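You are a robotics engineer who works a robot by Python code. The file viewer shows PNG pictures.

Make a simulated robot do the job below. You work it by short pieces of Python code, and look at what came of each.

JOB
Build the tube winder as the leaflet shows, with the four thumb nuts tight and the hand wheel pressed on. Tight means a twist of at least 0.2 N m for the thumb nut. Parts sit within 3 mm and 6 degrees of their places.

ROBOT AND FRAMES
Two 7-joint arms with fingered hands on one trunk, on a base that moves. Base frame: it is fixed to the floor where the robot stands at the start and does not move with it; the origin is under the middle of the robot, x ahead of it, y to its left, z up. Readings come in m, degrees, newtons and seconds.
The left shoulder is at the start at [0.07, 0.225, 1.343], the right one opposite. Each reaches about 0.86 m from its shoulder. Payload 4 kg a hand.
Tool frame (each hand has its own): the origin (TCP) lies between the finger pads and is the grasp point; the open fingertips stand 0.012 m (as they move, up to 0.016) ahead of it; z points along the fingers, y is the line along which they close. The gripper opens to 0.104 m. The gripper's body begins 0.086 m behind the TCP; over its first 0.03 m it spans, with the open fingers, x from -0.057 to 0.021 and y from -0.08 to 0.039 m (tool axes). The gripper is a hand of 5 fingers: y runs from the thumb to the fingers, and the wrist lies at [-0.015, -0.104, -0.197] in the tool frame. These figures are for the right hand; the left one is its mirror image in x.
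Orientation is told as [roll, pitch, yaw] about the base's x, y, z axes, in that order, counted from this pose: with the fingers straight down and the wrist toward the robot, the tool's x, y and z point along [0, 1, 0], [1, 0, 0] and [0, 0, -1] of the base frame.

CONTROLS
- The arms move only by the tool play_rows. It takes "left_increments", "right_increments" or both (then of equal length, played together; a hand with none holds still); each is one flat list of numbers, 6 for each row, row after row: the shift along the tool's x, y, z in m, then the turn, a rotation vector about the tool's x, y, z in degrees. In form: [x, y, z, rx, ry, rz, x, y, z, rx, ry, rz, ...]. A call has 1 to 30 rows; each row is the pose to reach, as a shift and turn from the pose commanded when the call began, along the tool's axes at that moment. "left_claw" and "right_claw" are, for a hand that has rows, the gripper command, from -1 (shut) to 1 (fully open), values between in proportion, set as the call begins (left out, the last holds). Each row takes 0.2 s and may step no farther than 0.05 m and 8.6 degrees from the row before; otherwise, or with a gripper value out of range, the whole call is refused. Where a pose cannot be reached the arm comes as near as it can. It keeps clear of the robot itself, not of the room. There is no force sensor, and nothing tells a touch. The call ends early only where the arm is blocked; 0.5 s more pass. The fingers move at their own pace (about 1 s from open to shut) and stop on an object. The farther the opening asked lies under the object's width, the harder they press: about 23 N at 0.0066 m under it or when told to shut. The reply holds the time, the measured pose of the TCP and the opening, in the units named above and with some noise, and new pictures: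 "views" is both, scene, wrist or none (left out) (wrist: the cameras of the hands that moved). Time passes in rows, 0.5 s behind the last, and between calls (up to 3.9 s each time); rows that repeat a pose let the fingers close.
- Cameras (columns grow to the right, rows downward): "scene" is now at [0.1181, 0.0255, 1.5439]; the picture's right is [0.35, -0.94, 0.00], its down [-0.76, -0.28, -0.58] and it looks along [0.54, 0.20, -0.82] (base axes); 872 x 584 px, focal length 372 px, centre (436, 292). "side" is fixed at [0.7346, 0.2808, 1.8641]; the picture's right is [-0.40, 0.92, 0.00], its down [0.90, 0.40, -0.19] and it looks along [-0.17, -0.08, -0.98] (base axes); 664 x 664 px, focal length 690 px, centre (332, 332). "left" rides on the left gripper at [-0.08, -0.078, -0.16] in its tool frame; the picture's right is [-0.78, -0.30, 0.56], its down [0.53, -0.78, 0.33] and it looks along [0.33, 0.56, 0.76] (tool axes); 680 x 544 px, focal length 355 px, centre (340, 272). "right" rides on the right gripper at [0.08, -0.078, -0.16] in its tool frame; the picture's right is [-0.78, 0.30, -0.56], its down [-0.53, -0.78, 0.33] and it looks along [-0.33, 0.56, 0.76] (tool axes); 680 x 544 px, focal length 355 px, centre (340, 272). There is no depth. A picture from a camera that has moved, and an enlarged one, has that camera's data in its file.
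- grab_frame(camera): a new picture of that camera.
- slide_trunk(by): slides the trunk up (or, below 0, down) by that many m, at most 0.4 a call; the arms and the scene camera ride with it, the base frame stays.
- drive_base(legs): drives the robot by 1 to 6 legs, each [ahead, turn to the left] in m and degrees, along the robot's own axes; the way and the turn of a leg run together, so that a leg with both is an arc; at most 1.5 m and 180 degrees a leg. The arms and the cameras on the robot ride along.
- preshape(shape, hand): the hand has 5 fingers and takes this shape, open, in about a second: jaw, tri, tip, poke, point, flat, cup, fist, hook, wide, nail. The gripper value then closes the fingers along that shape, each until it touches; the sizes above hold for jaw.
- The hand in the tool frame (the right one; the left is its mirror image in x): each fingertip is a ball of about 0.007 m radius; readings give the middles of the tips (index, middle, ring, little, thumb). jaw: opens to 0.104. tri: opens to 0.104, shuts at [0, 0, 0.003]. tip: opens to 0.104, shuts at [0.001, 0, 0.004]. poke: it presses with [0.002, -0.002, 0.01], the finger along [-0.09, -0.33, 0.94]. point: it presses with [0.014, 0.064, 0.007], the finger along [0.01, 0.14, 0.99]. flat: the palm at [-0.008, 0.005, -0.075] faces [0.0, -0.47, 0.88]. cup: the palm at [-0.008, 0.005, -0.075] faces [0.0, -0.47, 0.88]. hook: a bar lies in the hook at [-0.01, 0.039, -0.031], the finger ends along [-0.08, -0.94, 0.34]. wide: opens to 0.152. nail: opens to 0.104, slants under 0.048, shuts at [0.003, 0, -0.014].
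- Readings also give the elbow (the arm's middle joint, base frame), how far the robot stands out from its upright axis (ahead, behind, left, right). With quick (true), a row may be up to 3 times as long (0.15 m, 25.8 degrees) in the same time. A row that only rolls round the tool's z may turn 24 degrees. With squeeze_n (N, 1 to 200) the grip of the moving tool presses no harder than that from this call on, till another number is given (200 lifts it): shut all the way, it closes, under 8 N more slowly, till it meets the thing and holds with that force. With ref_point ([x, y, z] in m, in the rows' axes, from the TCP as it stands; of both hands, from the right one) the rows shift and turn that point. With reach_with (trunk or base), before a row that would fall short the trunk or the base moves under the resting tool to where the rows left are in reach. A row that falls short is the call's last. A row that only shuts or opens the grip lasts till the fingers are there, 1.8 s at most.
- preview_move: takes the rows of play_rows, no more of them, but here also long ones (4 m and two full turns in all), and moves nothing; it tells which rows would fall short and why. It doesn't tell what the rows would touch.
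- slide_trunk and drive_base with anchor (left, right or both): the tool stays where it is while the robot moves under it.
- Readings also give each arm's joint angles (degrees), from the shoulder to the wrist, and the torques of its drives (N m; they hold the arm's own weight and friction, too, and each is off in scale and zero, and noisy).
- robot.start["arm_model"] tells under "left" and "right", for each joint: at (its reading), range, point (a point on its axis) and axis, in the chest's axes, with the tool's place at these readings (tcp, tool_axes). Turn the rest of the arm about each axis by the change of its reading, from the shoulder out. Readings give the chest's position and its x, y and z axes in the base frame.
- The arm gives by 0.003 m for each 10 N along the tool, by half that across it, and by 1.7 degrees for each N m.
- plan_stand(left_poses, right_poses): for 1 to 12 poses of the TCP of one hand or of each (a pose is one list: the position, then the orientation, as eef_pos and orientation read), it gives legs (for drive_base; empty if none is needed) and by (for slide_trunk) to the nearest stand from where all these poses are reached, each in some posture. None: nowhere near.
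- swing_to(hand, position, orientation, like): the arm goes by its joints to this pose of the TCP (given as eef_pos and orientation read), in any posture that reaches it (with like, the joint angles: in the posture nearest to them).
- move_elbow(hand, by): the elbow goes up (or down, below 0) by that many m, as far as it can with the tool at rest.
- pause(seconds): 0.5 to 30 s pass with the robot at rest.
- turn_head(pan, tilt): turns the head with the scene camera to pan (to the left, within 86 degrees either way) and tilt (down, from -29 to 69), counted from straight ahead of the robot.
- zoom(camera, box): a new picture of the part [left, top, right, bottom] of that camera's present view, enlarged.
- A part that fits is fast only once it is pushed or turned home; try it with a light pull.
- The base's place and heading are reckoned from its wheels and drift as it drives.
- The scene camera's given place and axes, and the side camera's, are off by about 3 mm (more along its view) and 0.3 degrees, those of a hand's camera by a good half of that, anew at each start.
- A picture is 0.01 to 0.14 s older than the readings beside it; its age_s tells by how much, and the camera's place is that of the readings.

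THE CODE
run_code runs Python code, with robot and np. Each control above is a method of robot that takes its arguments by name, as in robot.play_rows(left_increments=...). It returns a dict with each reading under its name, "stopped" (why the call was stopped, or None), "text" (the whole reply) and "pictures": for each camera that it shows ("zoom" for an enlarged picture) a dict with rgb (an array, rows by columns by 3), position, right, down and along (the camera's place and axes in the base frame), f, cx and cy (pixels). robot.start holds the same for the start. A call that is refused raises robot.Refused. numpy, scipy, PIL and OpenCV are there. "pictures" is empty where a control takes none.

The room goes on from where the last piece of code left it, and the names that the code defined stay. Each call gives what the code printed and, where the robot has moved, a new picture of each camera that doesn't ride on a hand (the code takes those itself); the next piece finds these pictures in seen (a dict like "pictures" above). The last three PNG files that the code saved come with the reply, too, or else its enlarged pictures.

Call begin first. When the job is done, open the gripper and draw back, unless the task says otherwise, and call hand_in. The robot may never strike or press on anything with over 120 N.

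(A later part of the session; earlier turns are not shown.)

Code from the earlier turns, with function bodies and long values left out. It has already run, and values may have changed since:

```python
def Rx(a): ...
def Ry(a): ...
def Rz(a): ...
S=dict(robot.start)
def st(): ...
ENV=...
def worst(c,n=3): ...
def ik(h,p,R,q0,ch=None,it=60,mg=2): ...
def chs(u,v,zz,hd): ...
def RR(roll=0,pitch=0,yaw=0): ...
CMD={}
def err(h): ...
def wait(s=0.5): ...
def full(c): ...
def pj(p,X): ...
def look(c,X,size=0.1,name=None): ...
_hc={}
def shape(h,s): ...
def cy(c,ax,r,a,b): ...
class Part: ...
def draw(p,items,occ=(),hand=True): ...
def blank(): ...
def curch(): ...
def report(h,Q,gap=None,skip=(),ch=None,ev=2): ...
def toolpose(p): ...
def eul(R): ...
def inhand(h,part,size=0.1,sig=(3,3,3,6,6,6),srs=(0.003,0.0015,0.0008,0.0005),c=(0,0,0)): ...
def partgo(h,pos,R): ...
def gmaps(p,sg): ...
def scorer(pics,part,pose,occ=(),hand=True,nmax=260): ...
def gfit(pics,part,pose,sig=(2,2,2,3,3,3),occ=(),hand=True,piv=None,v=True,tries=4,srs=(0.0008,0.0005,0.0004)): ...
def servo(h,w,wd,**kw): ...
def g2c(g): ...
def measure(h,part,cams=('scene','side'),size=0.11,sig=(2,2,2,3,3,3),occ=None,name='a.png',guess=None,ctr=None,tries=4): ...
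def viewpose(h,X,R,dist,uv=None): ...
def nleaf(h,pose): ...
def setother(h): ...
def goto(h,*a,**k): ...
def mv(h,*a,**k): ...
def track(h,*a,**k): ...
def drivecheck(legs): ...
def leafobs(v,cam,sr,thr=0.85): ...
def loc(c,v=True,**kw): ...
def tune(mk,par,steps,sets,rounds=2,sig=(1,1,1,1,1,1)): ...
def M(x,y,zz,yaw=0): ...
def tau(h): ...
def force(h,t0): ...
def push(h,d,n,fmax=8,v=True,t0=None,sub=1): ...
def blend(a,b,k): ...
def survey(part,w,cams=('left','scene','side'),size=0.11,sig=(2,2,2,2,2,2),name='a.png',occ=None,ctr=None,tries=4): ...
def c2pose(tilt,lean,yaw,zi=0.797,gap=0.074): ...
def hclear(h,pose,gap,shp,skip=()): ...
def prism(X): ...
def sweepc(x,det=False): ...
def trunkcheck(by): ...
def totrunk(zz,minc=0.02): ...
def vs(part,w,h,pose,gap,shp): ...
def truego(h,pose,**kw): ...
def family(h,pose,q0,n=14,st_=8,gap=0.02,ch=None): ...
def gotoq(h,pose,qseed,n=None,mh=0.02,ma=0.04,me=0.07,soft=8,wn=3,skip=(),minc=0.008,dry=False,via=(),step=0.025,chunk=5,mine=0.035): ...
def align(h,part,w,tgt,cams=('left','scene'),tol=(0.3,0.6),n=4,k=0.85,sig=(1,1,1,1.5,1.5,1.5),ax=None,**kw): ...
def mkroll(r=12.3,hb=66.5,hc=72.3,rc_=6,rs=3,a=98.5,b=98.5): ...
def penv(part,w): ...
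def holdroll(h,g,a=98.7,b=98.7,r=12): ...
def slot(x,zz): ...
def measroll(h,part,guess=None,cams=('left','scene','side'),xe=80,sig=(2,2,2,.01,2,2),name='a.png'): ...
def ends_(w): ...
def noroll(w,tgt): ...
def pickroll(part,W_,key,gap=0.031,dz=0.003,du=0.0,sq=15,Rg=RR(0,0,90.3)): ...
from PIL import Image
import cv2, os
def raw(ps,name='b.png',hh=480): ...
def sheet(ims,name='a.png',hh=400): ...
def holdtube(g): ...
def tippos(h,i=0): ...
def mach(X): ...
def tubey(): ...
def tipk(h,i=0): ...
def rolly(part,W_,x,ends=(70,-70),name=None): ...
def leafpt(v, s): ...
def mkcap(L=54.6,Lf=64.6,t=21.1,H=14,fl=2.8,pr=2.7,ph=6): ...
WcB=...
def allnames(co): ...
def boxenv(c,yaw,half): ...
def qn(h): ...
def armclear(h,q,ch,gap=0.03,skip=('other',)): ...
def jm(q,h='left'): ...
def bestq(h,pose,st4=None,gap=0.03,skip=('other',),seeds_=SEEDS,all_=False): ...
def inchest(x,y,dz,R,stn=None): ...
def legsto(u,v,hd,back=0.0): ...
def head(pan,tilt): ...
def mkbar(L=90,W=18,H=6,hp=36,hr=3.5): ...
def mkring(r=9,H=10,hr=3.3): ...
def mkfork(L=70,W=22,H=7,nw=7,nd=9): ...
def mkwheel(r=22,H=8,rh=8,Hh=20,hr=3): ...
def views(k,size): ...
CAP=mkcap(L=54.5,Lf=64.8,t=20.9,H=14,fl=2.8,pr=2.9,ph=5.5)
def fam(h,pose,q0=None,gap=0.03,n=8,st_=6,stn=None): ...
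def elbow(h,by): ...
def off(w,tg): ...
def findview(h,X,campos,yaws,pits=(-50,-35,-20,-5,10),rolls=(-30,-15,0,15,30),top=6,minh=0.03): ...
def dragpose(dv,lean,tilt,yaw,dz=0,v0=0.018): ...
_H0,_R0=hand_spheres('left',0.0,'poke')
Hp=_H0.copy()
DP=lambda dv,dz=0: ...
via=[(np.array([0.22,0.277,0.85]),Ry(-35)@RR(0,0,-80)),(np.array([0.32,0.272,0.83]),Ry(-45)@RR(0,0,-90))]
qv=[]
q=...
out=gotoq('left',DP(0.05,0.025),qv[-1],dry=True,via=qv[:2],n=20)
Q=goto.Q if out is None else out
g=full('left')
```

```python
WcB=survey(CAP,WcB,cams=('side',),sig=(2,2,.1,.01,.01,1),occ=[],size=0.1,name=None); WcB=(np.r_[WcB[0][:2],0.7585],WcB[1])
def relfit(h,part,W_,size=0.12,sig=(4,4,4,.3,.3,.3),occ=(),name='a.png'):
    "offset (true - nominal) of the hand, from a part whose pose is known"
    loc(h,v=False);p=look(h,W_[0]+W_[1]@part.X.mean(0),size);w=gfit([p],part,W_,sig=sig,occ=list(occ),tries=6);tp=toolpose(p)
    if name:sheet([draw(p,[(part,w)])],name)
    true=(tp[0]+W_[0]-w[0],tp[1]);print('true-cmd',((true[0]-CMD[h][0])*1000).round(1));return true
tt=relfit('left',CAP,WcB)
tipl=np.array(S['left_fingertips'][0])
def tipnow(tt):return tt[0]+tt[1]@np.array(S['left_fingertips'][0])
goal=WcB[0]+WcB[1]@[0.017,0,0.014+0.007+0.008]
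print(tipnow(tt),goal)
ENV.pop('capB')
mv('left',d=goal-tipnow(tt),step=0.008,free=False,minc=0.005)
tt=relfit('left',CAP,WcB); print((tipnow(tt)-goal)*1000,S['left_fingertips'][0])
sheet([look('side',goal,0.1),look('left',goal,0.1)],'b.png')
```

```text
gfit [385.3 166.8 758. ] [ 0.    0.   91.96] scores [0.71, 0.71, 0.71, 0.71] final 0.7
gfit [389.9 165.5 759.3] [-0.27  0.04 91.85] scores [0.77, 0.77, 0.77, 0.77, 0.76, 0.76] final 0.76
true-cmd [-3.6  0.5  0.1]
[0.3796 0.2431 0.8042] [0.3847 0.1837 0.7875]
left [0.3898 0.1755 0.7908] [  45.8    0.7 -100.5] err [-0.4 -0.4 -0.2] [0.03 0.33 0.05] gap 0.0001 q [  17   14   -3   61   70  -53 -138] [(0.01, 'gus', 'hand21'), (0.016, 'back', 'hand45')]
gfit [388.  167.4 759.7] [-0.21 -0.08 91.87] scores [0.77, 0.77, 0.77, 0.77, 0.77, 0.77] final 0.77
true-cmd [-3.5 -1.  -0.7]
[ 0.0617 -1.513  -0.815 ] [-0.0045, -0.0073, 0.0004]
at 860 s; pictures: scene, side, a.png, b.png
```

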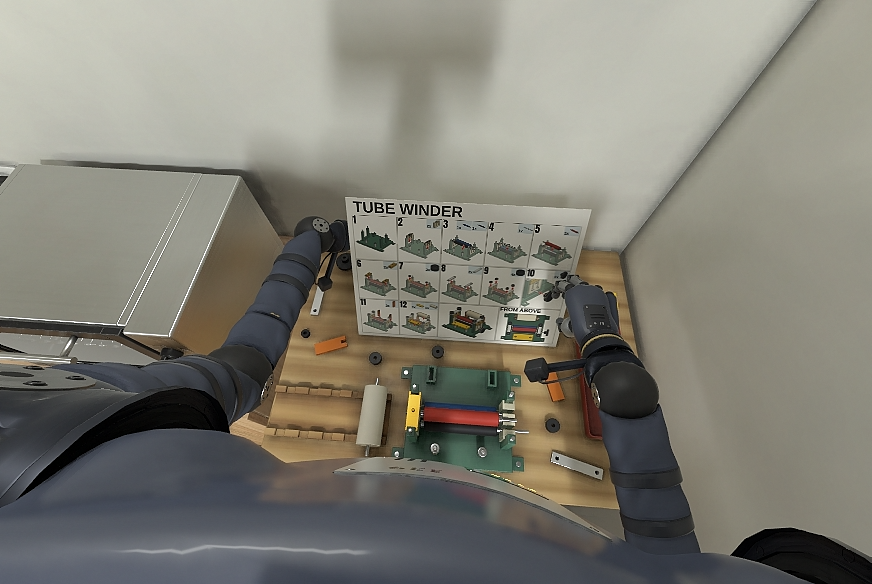

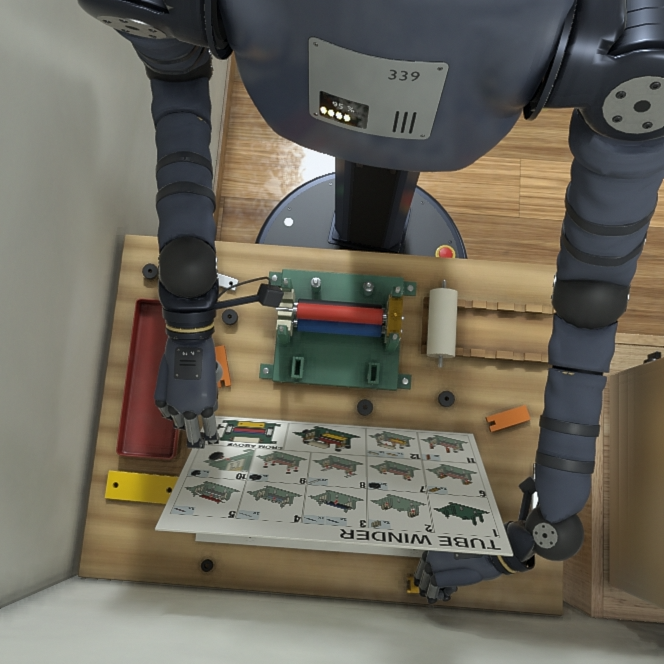

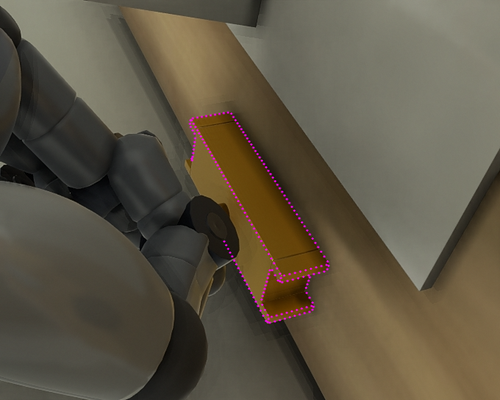

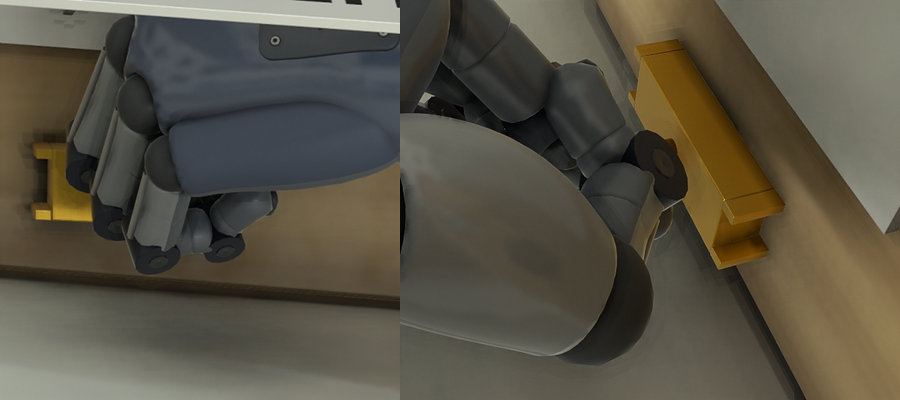

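```python
mv('left',d=[0,0.0015,-0.003],free=False,check=False,v=False)
print(push('left',[0,0,-0.0075],6,fmax=3.5)); print(S['left_fingertips'][0])
push('left',[-0.0003,0.012,0],4,fmax=8)
p=look('left',WcB[0],0.12);w=gfit([p],CAP,(WcB[0]+[0.003,0.006,0.001],WcB[1]),sig=(3,6,1,.3,.3,3),tries=8); print((w[0]-WcB[0])*1000,S['left_fingertips'][0])
sheet([draw(p,[(CAP,w)]),look('side',WcB[0],0.12)])
```

```text
1.2 [-0.0, 0.0, 0.0] [0.0, -0.5, 1.0]
2.5 [-1.7, 0.3, 1.3] [-0.6, -1.0, 0.4]
3.8 [-0.9, 0.3, 0.7] [1.1, -0.3, 0.7]
5.0 [2.5, 0.8, -0.0] [1.0, -0.3, 1.7]
6.2 [0.3, -0.6, 2.9] [-0.7, 0.1, 2.9]
7.5 [-3.2, 1.0, 7.4] [-0.8, 0.4, 4.3]
contact at (np.float64(7.5), [-3.2, 1.0, 7.4], [-0.8, 0.4, 4.3])
False
[-0.0032, -0.0062, 0.0019]
3.0 [-0.0, 0.0, 0.0] [0.0, -0.0, 5.0]
6.0 [-2.8, -2.3, 1.2] [0.7, -1.1, 4.3]
9.0 [-1.8, -2.9, 1.7] [1.1, -3.1, 4.4]
12.0 [-2.1, 1.3, 2.5] [1.0, 2.2, 5.2]
gfit [389.5 166.5 760.3] [-0.13  0.06 91.57] scores [0.81, 0.81, 0.81, 0.81, 0.8, 0.8, 0.8, 0.8] final 0.8
[ 4.1663 -0.2146  1.8245] [0.0003, 0.0143, 0.0053]
at 866 s; pictures: scene, side, a.png
```

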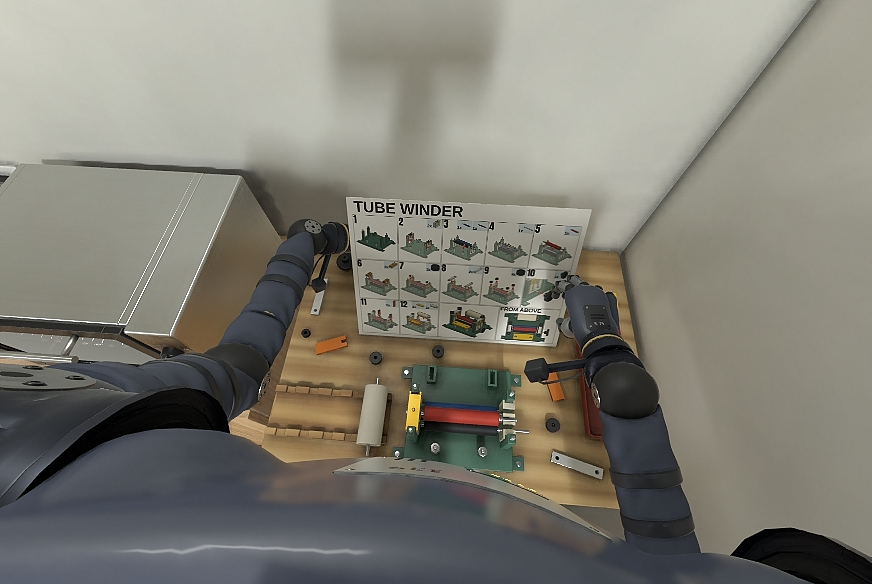

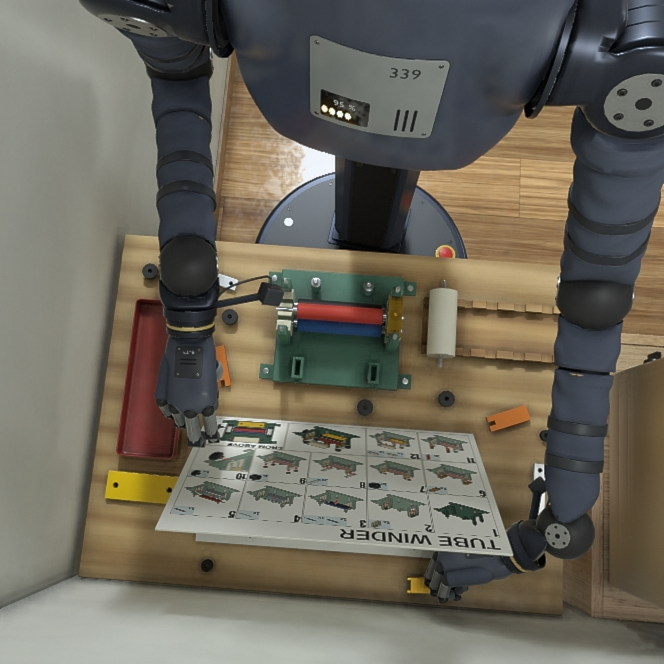

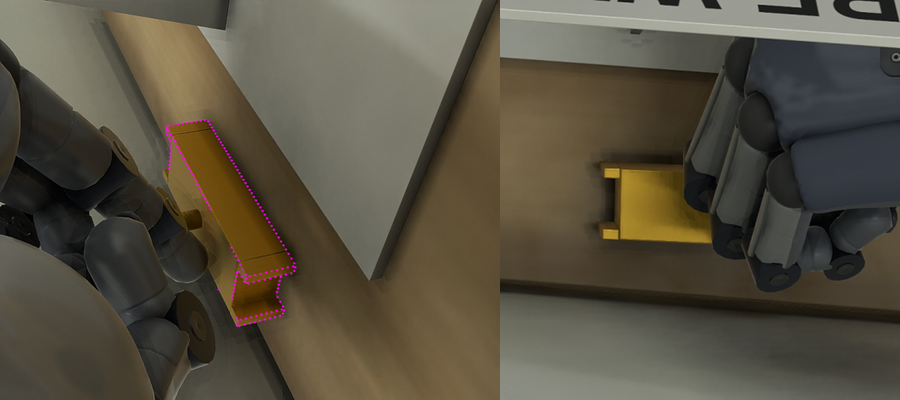

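```python
def capB_now(guess,name='a.png'):
    p=look('left',guess[0],0.12);w=gfit([p],CAP,guess,sig=(3,6,1,.3,.3,3),tries=8); print('cap moved',((w[0]-WcB[0]-[0.004,0,0.0015])*1000).round(1),eul(w[1]),S['left_fingertips'][0],err('left')[0])
    sheet([draw(p,[(CAP,w)]),look('side',guess[0],0.12)],name);return w
mv('left',d=[0,0,0.003],free=False,check=False,v=False); print(S['left_fingertips'][0],err('left'))
for i in range(3):
    push('left',[-0.0001,0.005,0],2,fmax=8,v=False); print(S['left_fingertips'][0],err('left')[0])
w=capB_now((w[0]+[0,0.005,0],w[1]))
```

```text
[-0.0013, 0.0093, 0.0065] (array([-0.1, -1.1,  2. ]), array([-0.36, -0.1 , -0.16]))
[-0.0026, -0.0027, 0.0018] [-0.4 -0.8 -1. ]
[-0.002, 0.002, 0.0035] [-0.3 -0.5  0.7]
[-0.0013, 0.0017, 0.0027] [ 0.4 -1.5  0.4]
gfit [388.8 161.1 759. ] [-0.08 -0.09 89.59] scores [0.78, 0.77, 0.77, 0.77, 0.77, 0.77, 0.77, 0.77] final 0.77
cap moved [-0.5 -5.6 -1. ] [-0.08 -0.09 89.59] [-0.0013, 0.0017, 0.0027] [ 0.4 -1.5  0.4]
at 871 s; pictures: scene, side, a.png
```

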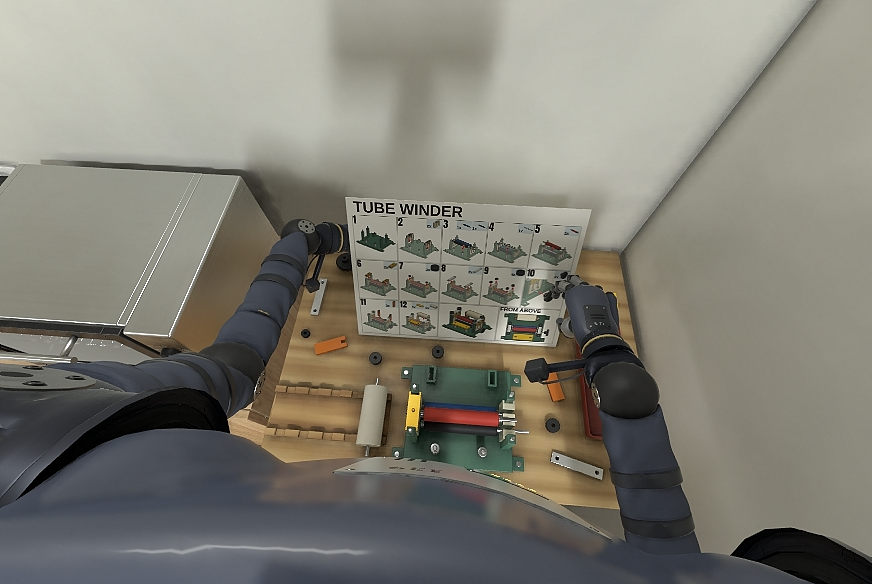

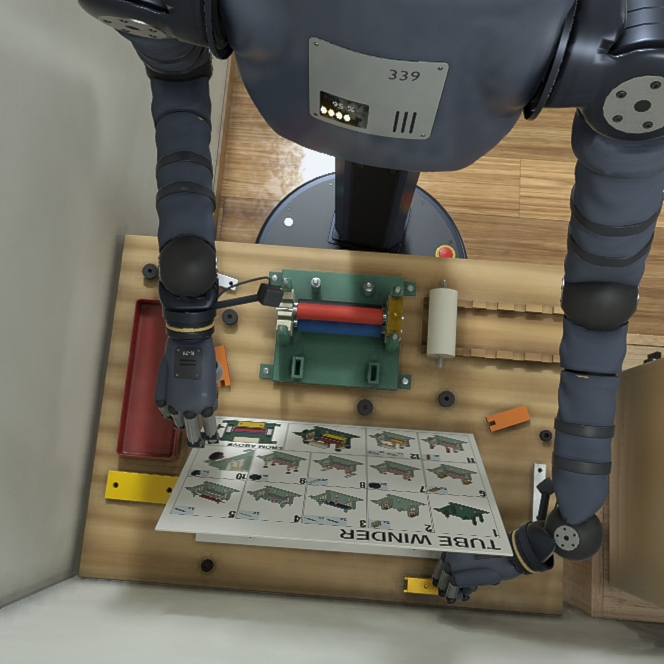

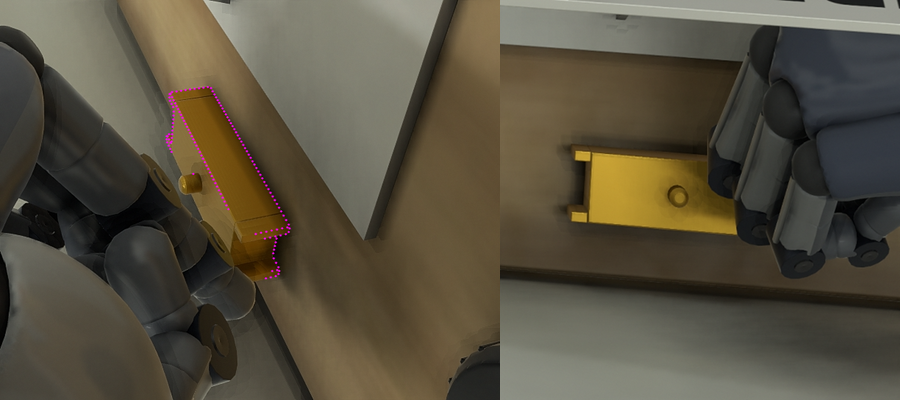

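```python
mv('left',d=[0,0.006,0.004],free=False,check=False,v=False)
mv('left',d=[0,0.0,0.02],free=False,check=False,v=False)
mv('left',d=[0,0.035,0.005],free=False,v=True,minc=0.005)
WcB=survey(CAP,(WcB[0]+[0,-0.0055,0],Rz(89.6)),cams=('side',),sig=(2,2,.1,.01,.01,2),occ=[],size=0.1,name='a.png'); WcB=(np.r_[WcB[0][:2],0.7585],WcB[1])
Hq=Hp.copy();Hq[26]=[-0.014,0.063,0.0];Hq[27]=[-0.014,0.062,-0.01];Hq[24]=[-0.013,0.060,-0.02];Hq[25]=[-0.013,0.058,-0.033];Hq[22]=[-0.012,0.055,-0.047];Hq[23]=[-0.01,0.041,-0.064]
_hc[('left',0.0,'point')]=(Hq,_R0);_hc[('right',0.0,'point')]=(Hq*[-1,1,1],_R0)
def hookpose(dv,lean,tilt,yaw,dz=0):
    R=Rx(tilt)@Ry(-lean)@RR(0,0,yaw);c=WcB[0]+[0,-0.0135+dv,0.0225+dz];return c-R@Hq[26],R
res=[]
for lean in (35,40,45,50,55):
  for tilt in (10,5,0,-5,-10,-15,-20):
    for yaw in (-110,-100,-90,-80,-70):
      wv=[]
      for dv,dz in ((0,0.008),(0,0),(0.03,0),(0.06,0)): wv+=worst(hclear('left',hookpose(dv,lean,tilt,yaw,dz),0.0,'point',('other','table')),2)
      wv.sort(); res.append((wv[0][0],lean,tilt,yaw,wv[:4]))
res.sort(key=lambda r:-r[0])
for r in res[:8]: print(r)
```

```text
left [0.3892 0.245  0.8123] [  45.8    0.7 -100.5] err [ 0.9 -1.3  1. ] [-0.06 -0.16  0.04] gap 0.0001 q [  16   20    2   63   74  -60 -140] [(0.016, 'back', 'hand45'), (0.029, 'oven', 'hand0')]
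gfit [385.9 161.7 758.5] [ 0.    0.   89.88] scores [0.7, 0.7, 0.7, 0.7] final 0.7
(0.0183, 50, 5, -80, [(0.0183, 'gus', 22), (0.0186, 'back', 43), (0.0188, 'back', 43), (0.0188, 'wheel', 17)])
(0.0178, 55, 0, -90, [(0.0178, 'gus', 22), (0.0195, 'gus', 22), (0.0199, 'back', 43), (0.0201, 'back', 43)])
(0.0164, 55, 5, -90, [(0.0164, 'gus', 22), (0.0183, 'gus', 22), (0.0199, 'back', 43), (0.0202, 'back', 43)])
(0.0162, 55, 0, -100, [(0.0162, 'back', 45), (0.0164, 'back', 45), (0.0166, 'back', 45), (0.0166, 'back', 45)])
(0.0161, 55, -5, -100, [(0.0161, 'back', 45), (0.0163, 'back', 45), (0.0165, 'back', 45), (0.0165, 'back', 45)])
(0.0152, 55, 5, -80, [(0.0152, 'wheel', 17), (0.0157, 'gus', 22), (0.0175, 'gus', 22), (0.0214, 'wheel', 17)])
(0.0147, 55, 5, -100, [(0.0147, 'leaf', 1), (0.0158, 'leaf', 1), (0.0162, 'back', 45), (0.0164, 'back', 45)])
(0.0139, 50, 5, -90, [(0.0139, 'back', 43), (0.0141, 'back', 43), (0.0143, 'back', 43), (0.0143, 'back', 43)])
at 874 s; pictures: scene, side, a.png
```

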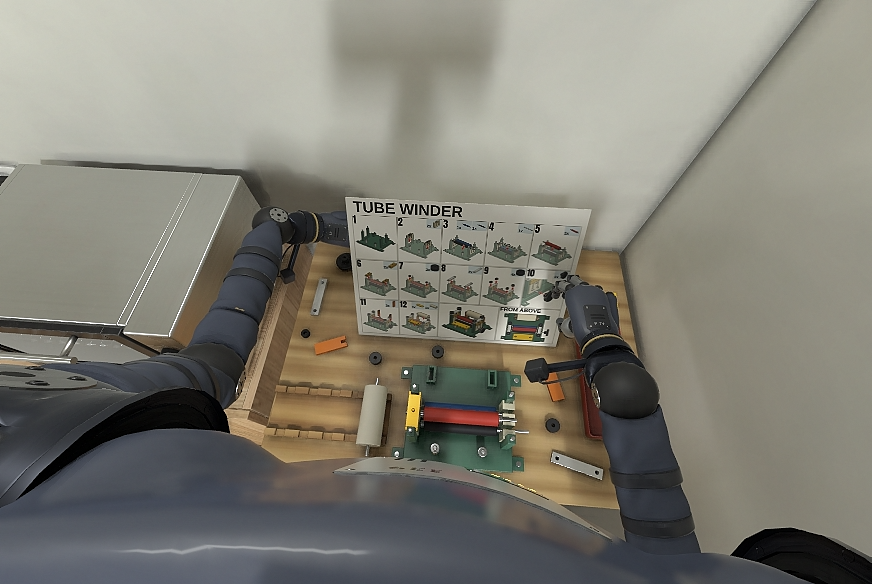

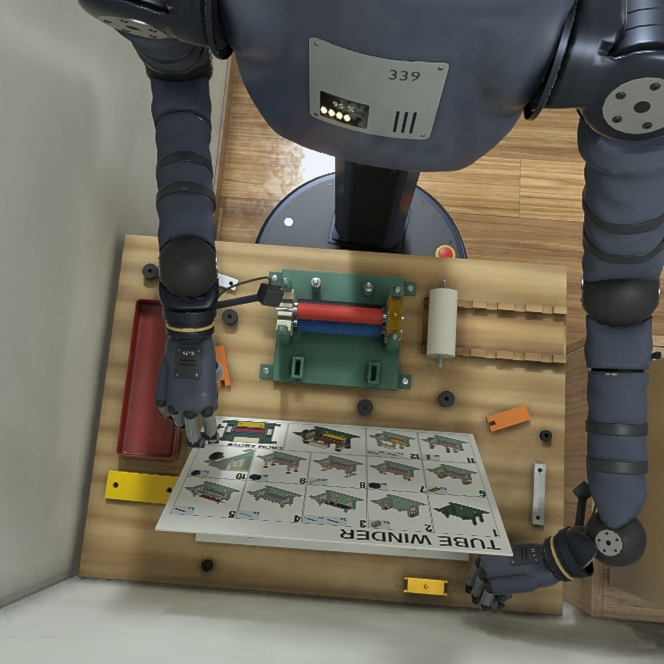

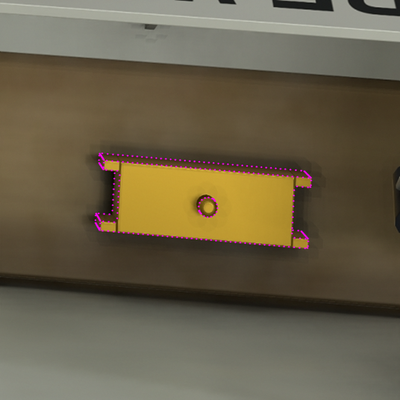

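```python
HP=lambda dv,dz=0:hookpose(dv,52,3,-85,dz)
for dv,dz in ((0.05,0.03),(0.03,0.02),(0,0.012),(0,0),(0.03,0),(0.06,0),(0.075,0)):
    print(dv,dz,HP(dv,dz)[0],worst(hclear('left',HP(dv,dz),0.0,'point',('other','table')),3),bestq('left',HP(dv,dz),seeds_=[qn('left')])[1:])
mv('left',*HP(0.05,0.03),step=0.008,astep=3,minc=0.008)
shape('left','point'); wait(1.0); print(S['left_fingertips'],S['left_finger_gap'])
tt=relfit('left',CAP,WcB)
sheet([look('side',CMD['left'][0]+[0,-0.04,0],0.14),look('left',WcB[0]+[0,0.03,0.02],0.14)],'b.png')
```

```text
0.05 0.03 [0.3911 0.2617 0.821 ] [(0.0185, 'back', 43), (0.0381, 'oven', 0), (0.0505, 'wheel', 17)] (array([   9.,   17.,    7.,   72.,   73.,  -47., -136.]), (0.04, 'oven', 'fore6'), 36)
0.03 0.02 [0.3911 0.2417 0.811 ] [(0.0186, 'back', 43), (0.0442, 'wheel', 17), (0.0443, 'gus', 22)] (array([   9.,   15.,    5.,   71.,   71.,  -45., -136.]), (0.046, 'torso', 'up3'), 36)
0 0.012 [0.3911 0.2117 0.803 ] [(0.0188, 'back', 43), (0.0209, 'gus', 22), (0.0273, 'leaf', 2)] (array([   9.,   12.,    3.,   70.,   69.,  -43., -135.]), (0.039, 'torso', 'up3'), 35)
0 0 [0.3911 0.2117 0.791 ] [(0.0182, 'gus', 22), (0.0188, 'back', 43), (0.0306, 'leaf', 2)] (array([  10.,   11.,    4.,   67.,   71.,  -42., -139.]), (0.038, 'torso', 'up3'), 33)
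0.03 0 [0.3911 0.2417 0.791 ] [(0.0186, 'back', 43), (0.0268, 'wheel', 17), (0.0392, 'barL', 3)] (array([  10.,   14.,    6.,   66.,   74.,  -45., -142.]), (0.044, 'torso', 'up3'), 30)
0.06 0 [0.3911 0.2717 0.791 ] [(0.0184, 'back', 43), (0.0215, 'wheel', 20), (0.0281, 'oven', 0)] (array([  10.,   16.,    8.,   64.,   77.,  -47., -145.]), (0.03, 'oven', 'fore6'), 27)
0.075 0 [0.3911 0.2867 0.791 ] [(0.0131, 'oven', 0), (0.0183, 'back', 43), (0.0205, 'wheel', 19)] (array([  11.,   17.,    9.,   62.,   78.,  -48., -146.]), (0.015, 'oven', 'fore6'), 26)
left [0.391  0.2617 0.8208] [ 52.   -0.9 -86.9] err [-1.3 -0.5 -2.2] [-0.06  0.05 -0.07] gap 0.0001 q [   9   16    7   71   72  -48 -136] [(0.015, 'back', 'hand26'), (0.037, 'oven', 'hand0')]
[[-0.013, 0.0598, 0.0026], [0.0096, -0.007, -0.0574], [0.0254, -0.0099, -0.0629], [0.0369, -0.0092, -0.066], [-0.0175, 0.0314, -0.0274]] 0.0001
gfit [388.8 160.7 759.3] [-0.1   0.03 89.8 ] scores [0.78, 0.78, 0.78, 0.78, 0.78, 0.77] final 0.76
true-cmd [-3.6 -0.6 -0.8]
at 878 s; pictures: scene, side, a.png, b.png
```

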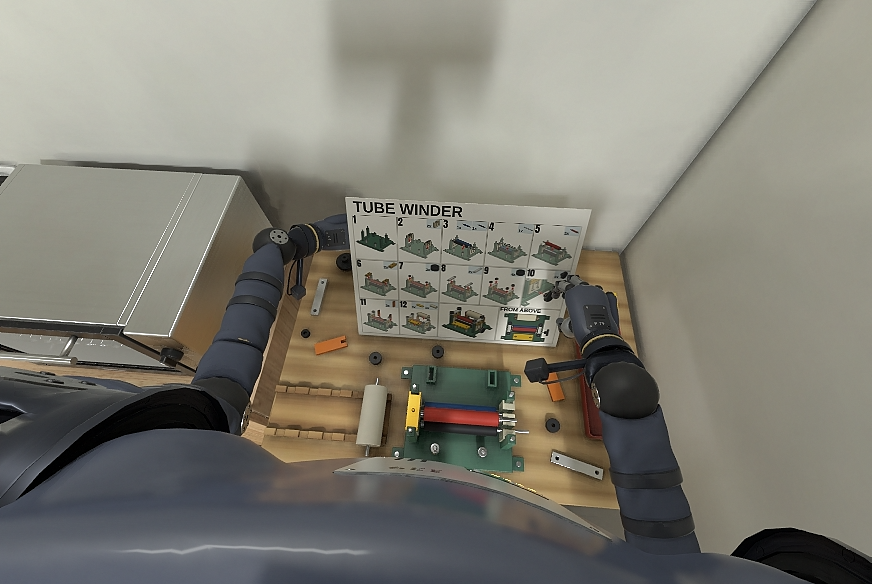

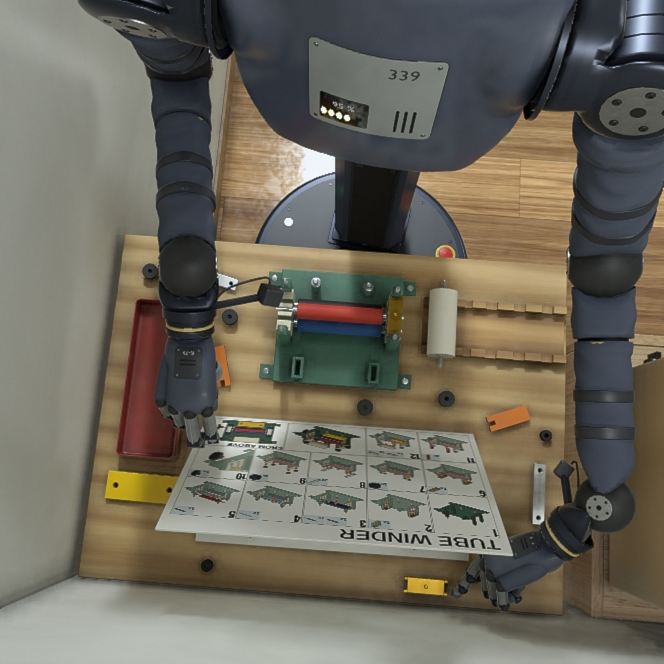

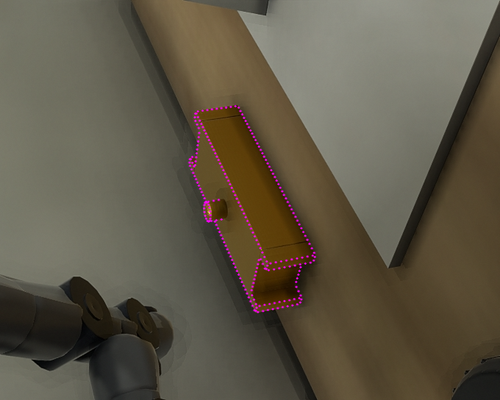

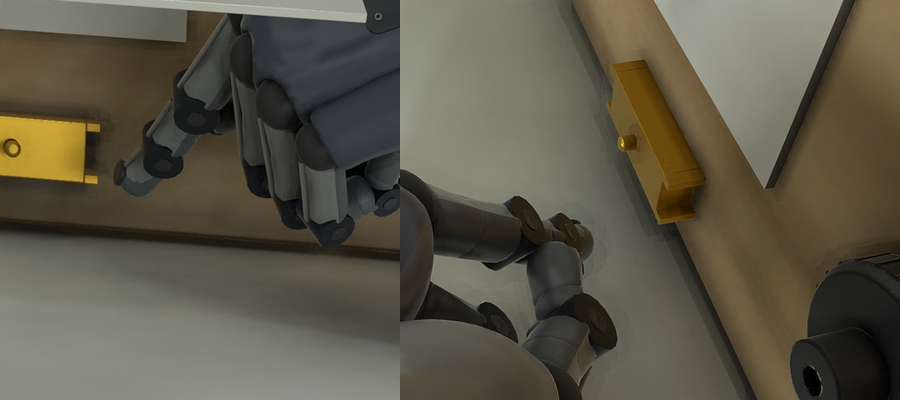

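```python
goal=WcB[0]+[0,-0.014,0.0142+0.007+0.010]
mv('left',d=(goal-tipnow(tt))+[0,0.03,0.004],step=0.008,free=False,minc=0.005,v=False)
mv('left',d=[0,-0.03,-0.004],step=0.006,free=False,minc=0.005)
tt=relfit('left',CAP,WcB,name=None); print((tipnow(tt)-goal)*1000,S['left_fingertips'][0])
BALL=Part([cy([0,0,0],2,0.5,0,0.5)])
def mark(p,X,r=None):
    im=p['rgb'].copy() if isinstance(p,dict) else p
    for x in X:
        u,v=pj(p,np.array(x));cv2.circle(im,(int(u),int(v)),4,(255,0,255),-1)
        if r: cv2.circle(im,(int(u),int(v)),int(r*p['f']/np.linalg.norm(np.array(x)-campos_(p))),(255,0,255),1)
    return im
ps=[look('side',goal,0.08),look('left',goal,0.08)]
print([k for k in ps[0].keys()])
sheet([mark(ps[0],[tipnow(tt)]),ps[1]],'b.png',hh=600)
```

```text
left [0.3924 0.2085 0.8013] [ 52.   -0.9 -86.9] err [ 1.2 -1.3 -1.6] [ 0.05  0.05 -0.07] gap 0.0001 q [  10   14    0   69   71  -41 -135] [(0.017, 'back', 'hand43'), (0.019, 'gus', 'hand22')]
gfit [388.  162.5 760.8] [-0.03  0.06 89.77] scores [0.8, 0.8, 0.8, 0.8, 0.8, 0.8] final 0.79
true-cmd [-2.6 -1.7 -1.4]
[ 1.1042 -1.0678 -0.6817] [-0.013, 0.0598, 0.0026]
['position', 'right', 'down', 'along', 'f', 'cx', 'cy', 'age_s', 'rgb', 'cam', 'T', 'S', 'CMD']
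at 881 s; pictures: scene, side, b.png
```

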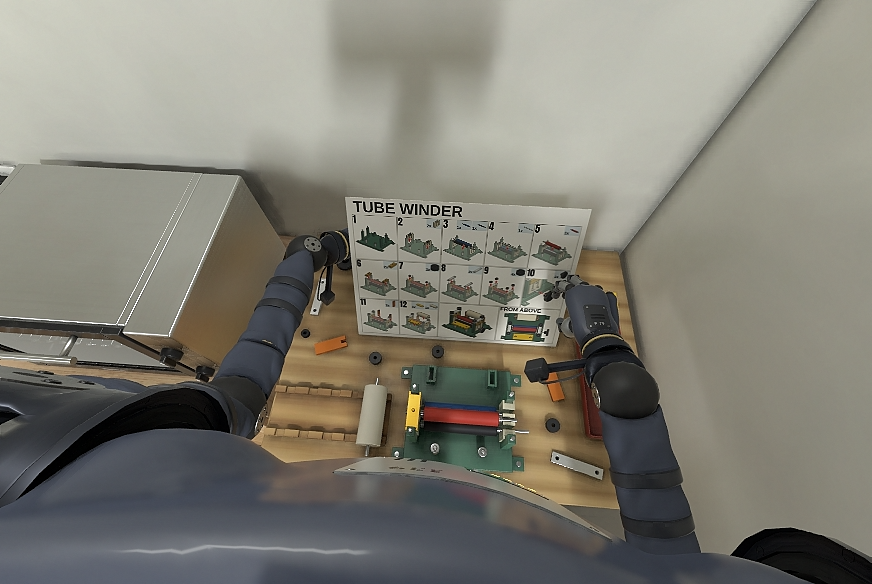

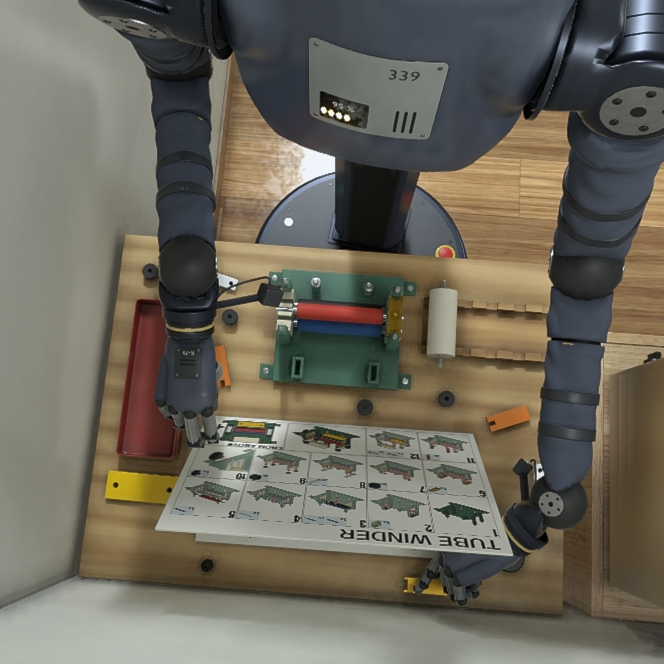

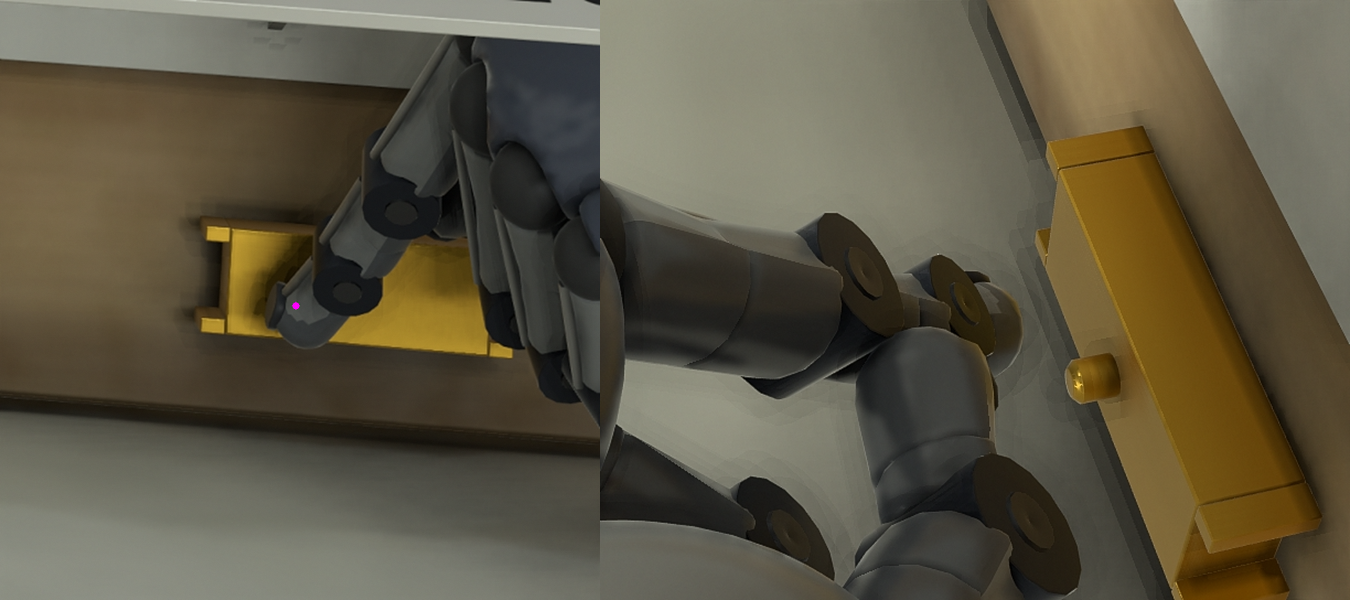

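```python
mv('left',d=[-0.0032,-0.0005,-0.003],free=False,check=False,v=False)
for i in range(7):
    push('left',[0,0,-0.001],1,fmax=9,v=False); e=err('left')[0]; print(e,S['left_fingertips'][0])
    if i>=3 and e[2]>1.6: break
p=look('left',WcB[0]+[0,0,0.015],0.06)
mv('left',d=[0,0,max(0,e[2]-0.3)*1e-3],free=False,check=False,v=False)
p2=look('left',WcB[0]+[0,0,0.015],0.06)
push('left',[0,0.016,0],6,fmax=6)
sheet([p,p2,look('left',WcB[0]+[0,0.01,0.015],0.08),look('side',WcB[0]+[0,0.01,0.015],0.1)],'b.png',hh=600)
```

```text
[ 1.3 -0.5 -0.6] [-0.013, 0.0598, 0.0026]
[ 1.4 -0.6  0.6] [-0.013, 0.0598, 0.0026]
[ 0.1 -1.   1.7] [-0.013, 0.0598, 0.0026]
[-0.2  0.1  1.1] [-0.013, 0.0598, 0.0026]
[ 0.9 -0.5  0.6] [-0.013, 0.0598, 0.0026]
[-0.5 -1.1 -0.6] [-0.013, 0.0598, 0.0026]
[-0.1 -0.3  0.3] [-0.013, 0.0598, 0.0026]
2.7 [-0.0, 0.0, 0.0] [0.5, -1.0, -0.3]
5.3 [-0.5, 0.5, 0.4] [-0.1, 0.3, -0.8]
8.0 [-2.0, -0.0, 1.4] [-0.6, 0.2, -1.5]
10.7 [-0.0, -0.4, 0.6] [0.2, -1.3, -1.1]
13.3 [-0.2, -0.8, 0.6] [0.7, -0.5, 0.0]
16.0 [1.2, 0.1, -0.9] [0.0, -0.8, -1.1]
at 889 s; pictures: scene, side, b.png
```

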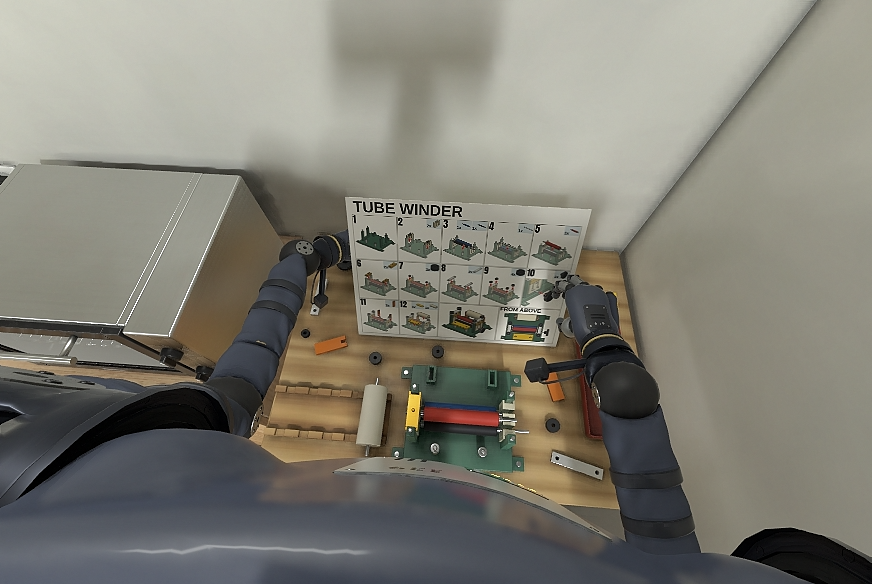

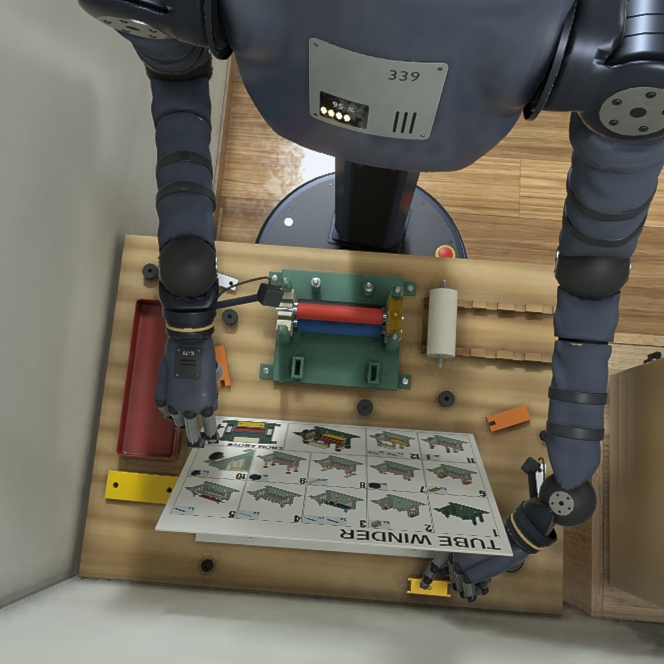

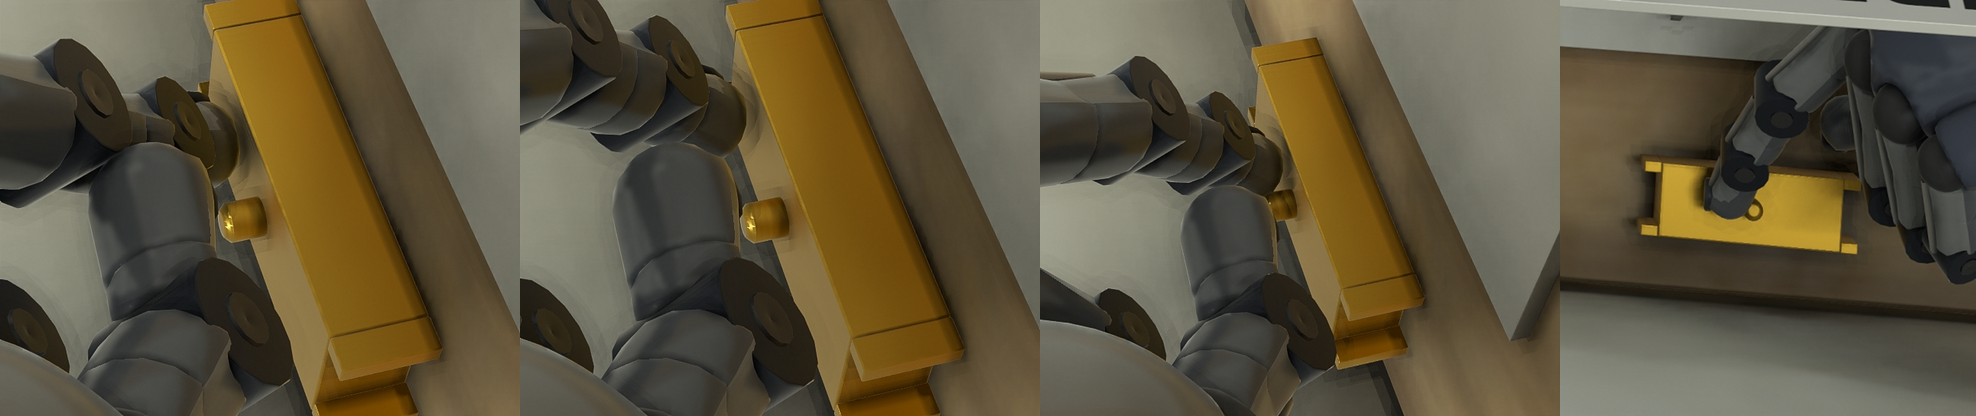

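```python
def capside(guess,name=None):
    w=survey(CAP,guess,cams=('side',),sig=(2,5,.1,.01,.01,4),occ=[],size=0.11,name=name,tries=8);return (np.r_[w[0][:2],0.7585],w[1])
wB=capside((WcB[0]+[0,0.004,0],WcB[1]));ims=[]
mv('left',d=[0.0015,0,-0.0005],free=False,check=False,v=False)
for i in range(2):
    push('left',[0,0.012,0],4,fmax=6,v=False)
    wB=capside((wB[0]+[0,0.011,0],wB[1]));ims.append(draw(survey.pics[0],[(CAP,wB)])); print(S['left_fingertips'][0])
ims.append(look('left',wB[0]+[0,0,0.015],0.08))
sheet(ims,'b.png')
```

```text
gfit [386.9 167.  758.5] [ 0.   -0.   89.76] scores [0.63, 0.63, 0.63, 0.63, 0.63, 0.63, 0.63, 0.63] final 0.61
gfit [391.  177.  758.5] [-0.   -0.   88.54] scores [0.63, 0.63, 0.63, 0.63, 0.63, 0.62, 0.62, 0.62] final 0.62
[-0.0137, 0.0632, -0.0008]
gfit [392.8 178.8 758.5] [-0.   -0.   88.12] scores [0.72, 0.72, 0.72, 0.72, 0.71, 0.71, 0.71, 0.71] final 0.7
[-0.0141, 0.0618, -0.0002]
at 894 s; pictures: scene, side, b.png
```

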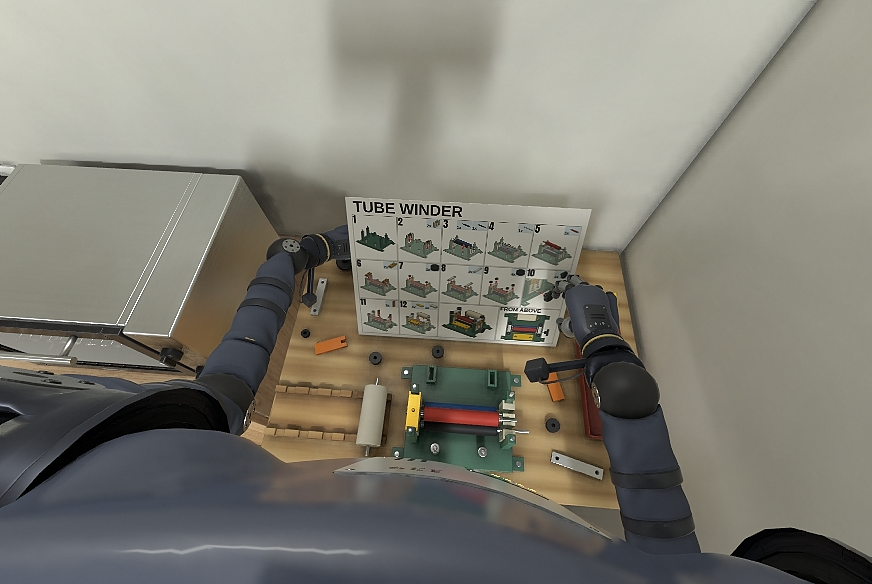

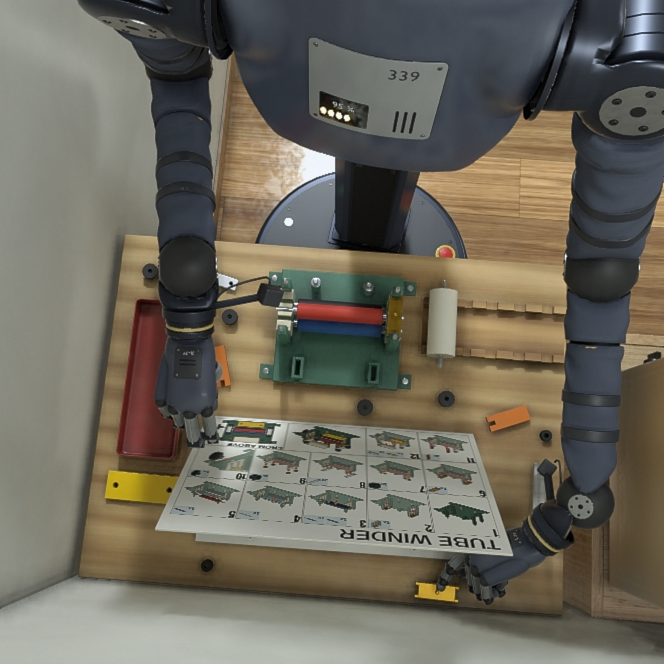

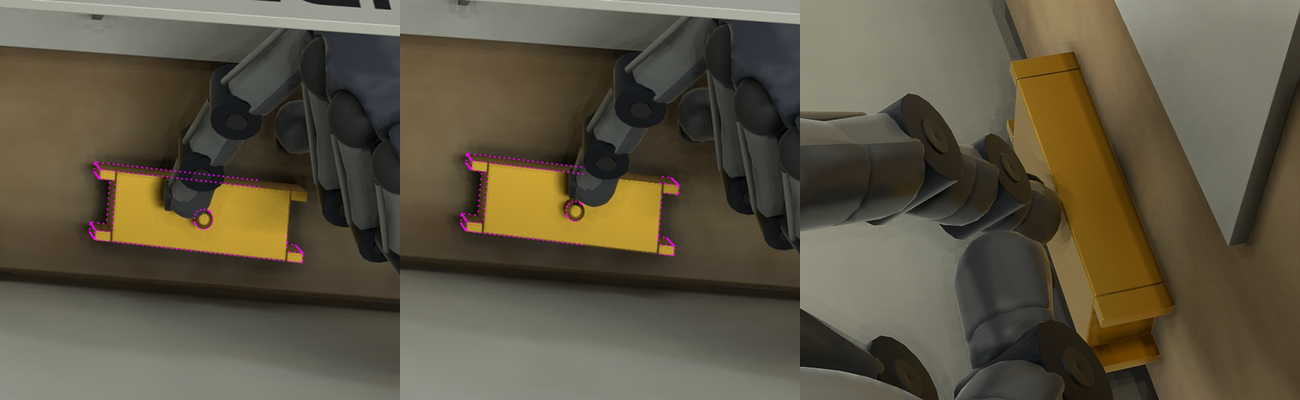

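```python
tt=relfit('left',CAP,wB,name=None); OFFB=tt[0]-CMD['left'][0]
tipB=lambda:CMD['left'][0]+OFFB+CMD['left'][1]@np.array(S['left_fingertips'][0])
print((tipB()-wB[0])*1000)
def hookstroke(wB,du,dv,side=0.002,n=4):
    mv('left',d=[0,-0.001,0.009],free=False,check=False,v=False)
    goal=wB[0]+[side,-0.0135,0.0205+0.009]
    mv('left',d=goal-tipB(),free=False,step=0.006,minc=0.004)
    push('left',[0,0,-0.009],4,fmax=5,v=False); print('before',((tipB()-wB[0])*1000).round(1),err('left')[0])
    push('left',[0,0.004,0],1,fmax=6,v=False);push('left',[du,dv,0],n,fmax=6,v=False)
    w=capside((wB[0]+[du,dv,0],wB[1]));print('after',((tipB()-w[0])*1000).round(1));return w
wB=hookstroke(wB,-0.003,0.014)
sheet([draw(survey.pics[0],[(CAP,wB)]),look('left',wB[0]+[0,0,0.015],0.08)],'b.png')
```

```text
gfit [397.1 178.9 759.4] [ 0.03 -0.15 87.93] scores [0.71, 0.71, 0.71, 0.71, 0.71, 0.71] final 0.7
true-cmd [-4.  -1.3 -0.6]
[-11.6255   5.5601  21.6916]
left [0.4039 0.2298 0.7981] [ 52.   -0.9 -86.9] err [-0.3  0.1 -1.1] [-0.05  0.05 -0.17] gap 0.0002 q [  12   15    1   65   75  -42 -139] [(0.007, 'back', 'hand43'), (0.022, 'table', 'hand26')]
before [  3.2 -13.5  20.4] [ 0.9 -1.2  0.2]
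gfit [390.4 189.6 758.5] [-0.   -0.   88.36] scores [0.53, 0.53, 0.53, 0.53, 0.53, 0.53, 0.53, 0.53] final 0.52
after [-0.1 -7.6 18.7]
at 902 s; pictures: scene, side, b.png
```

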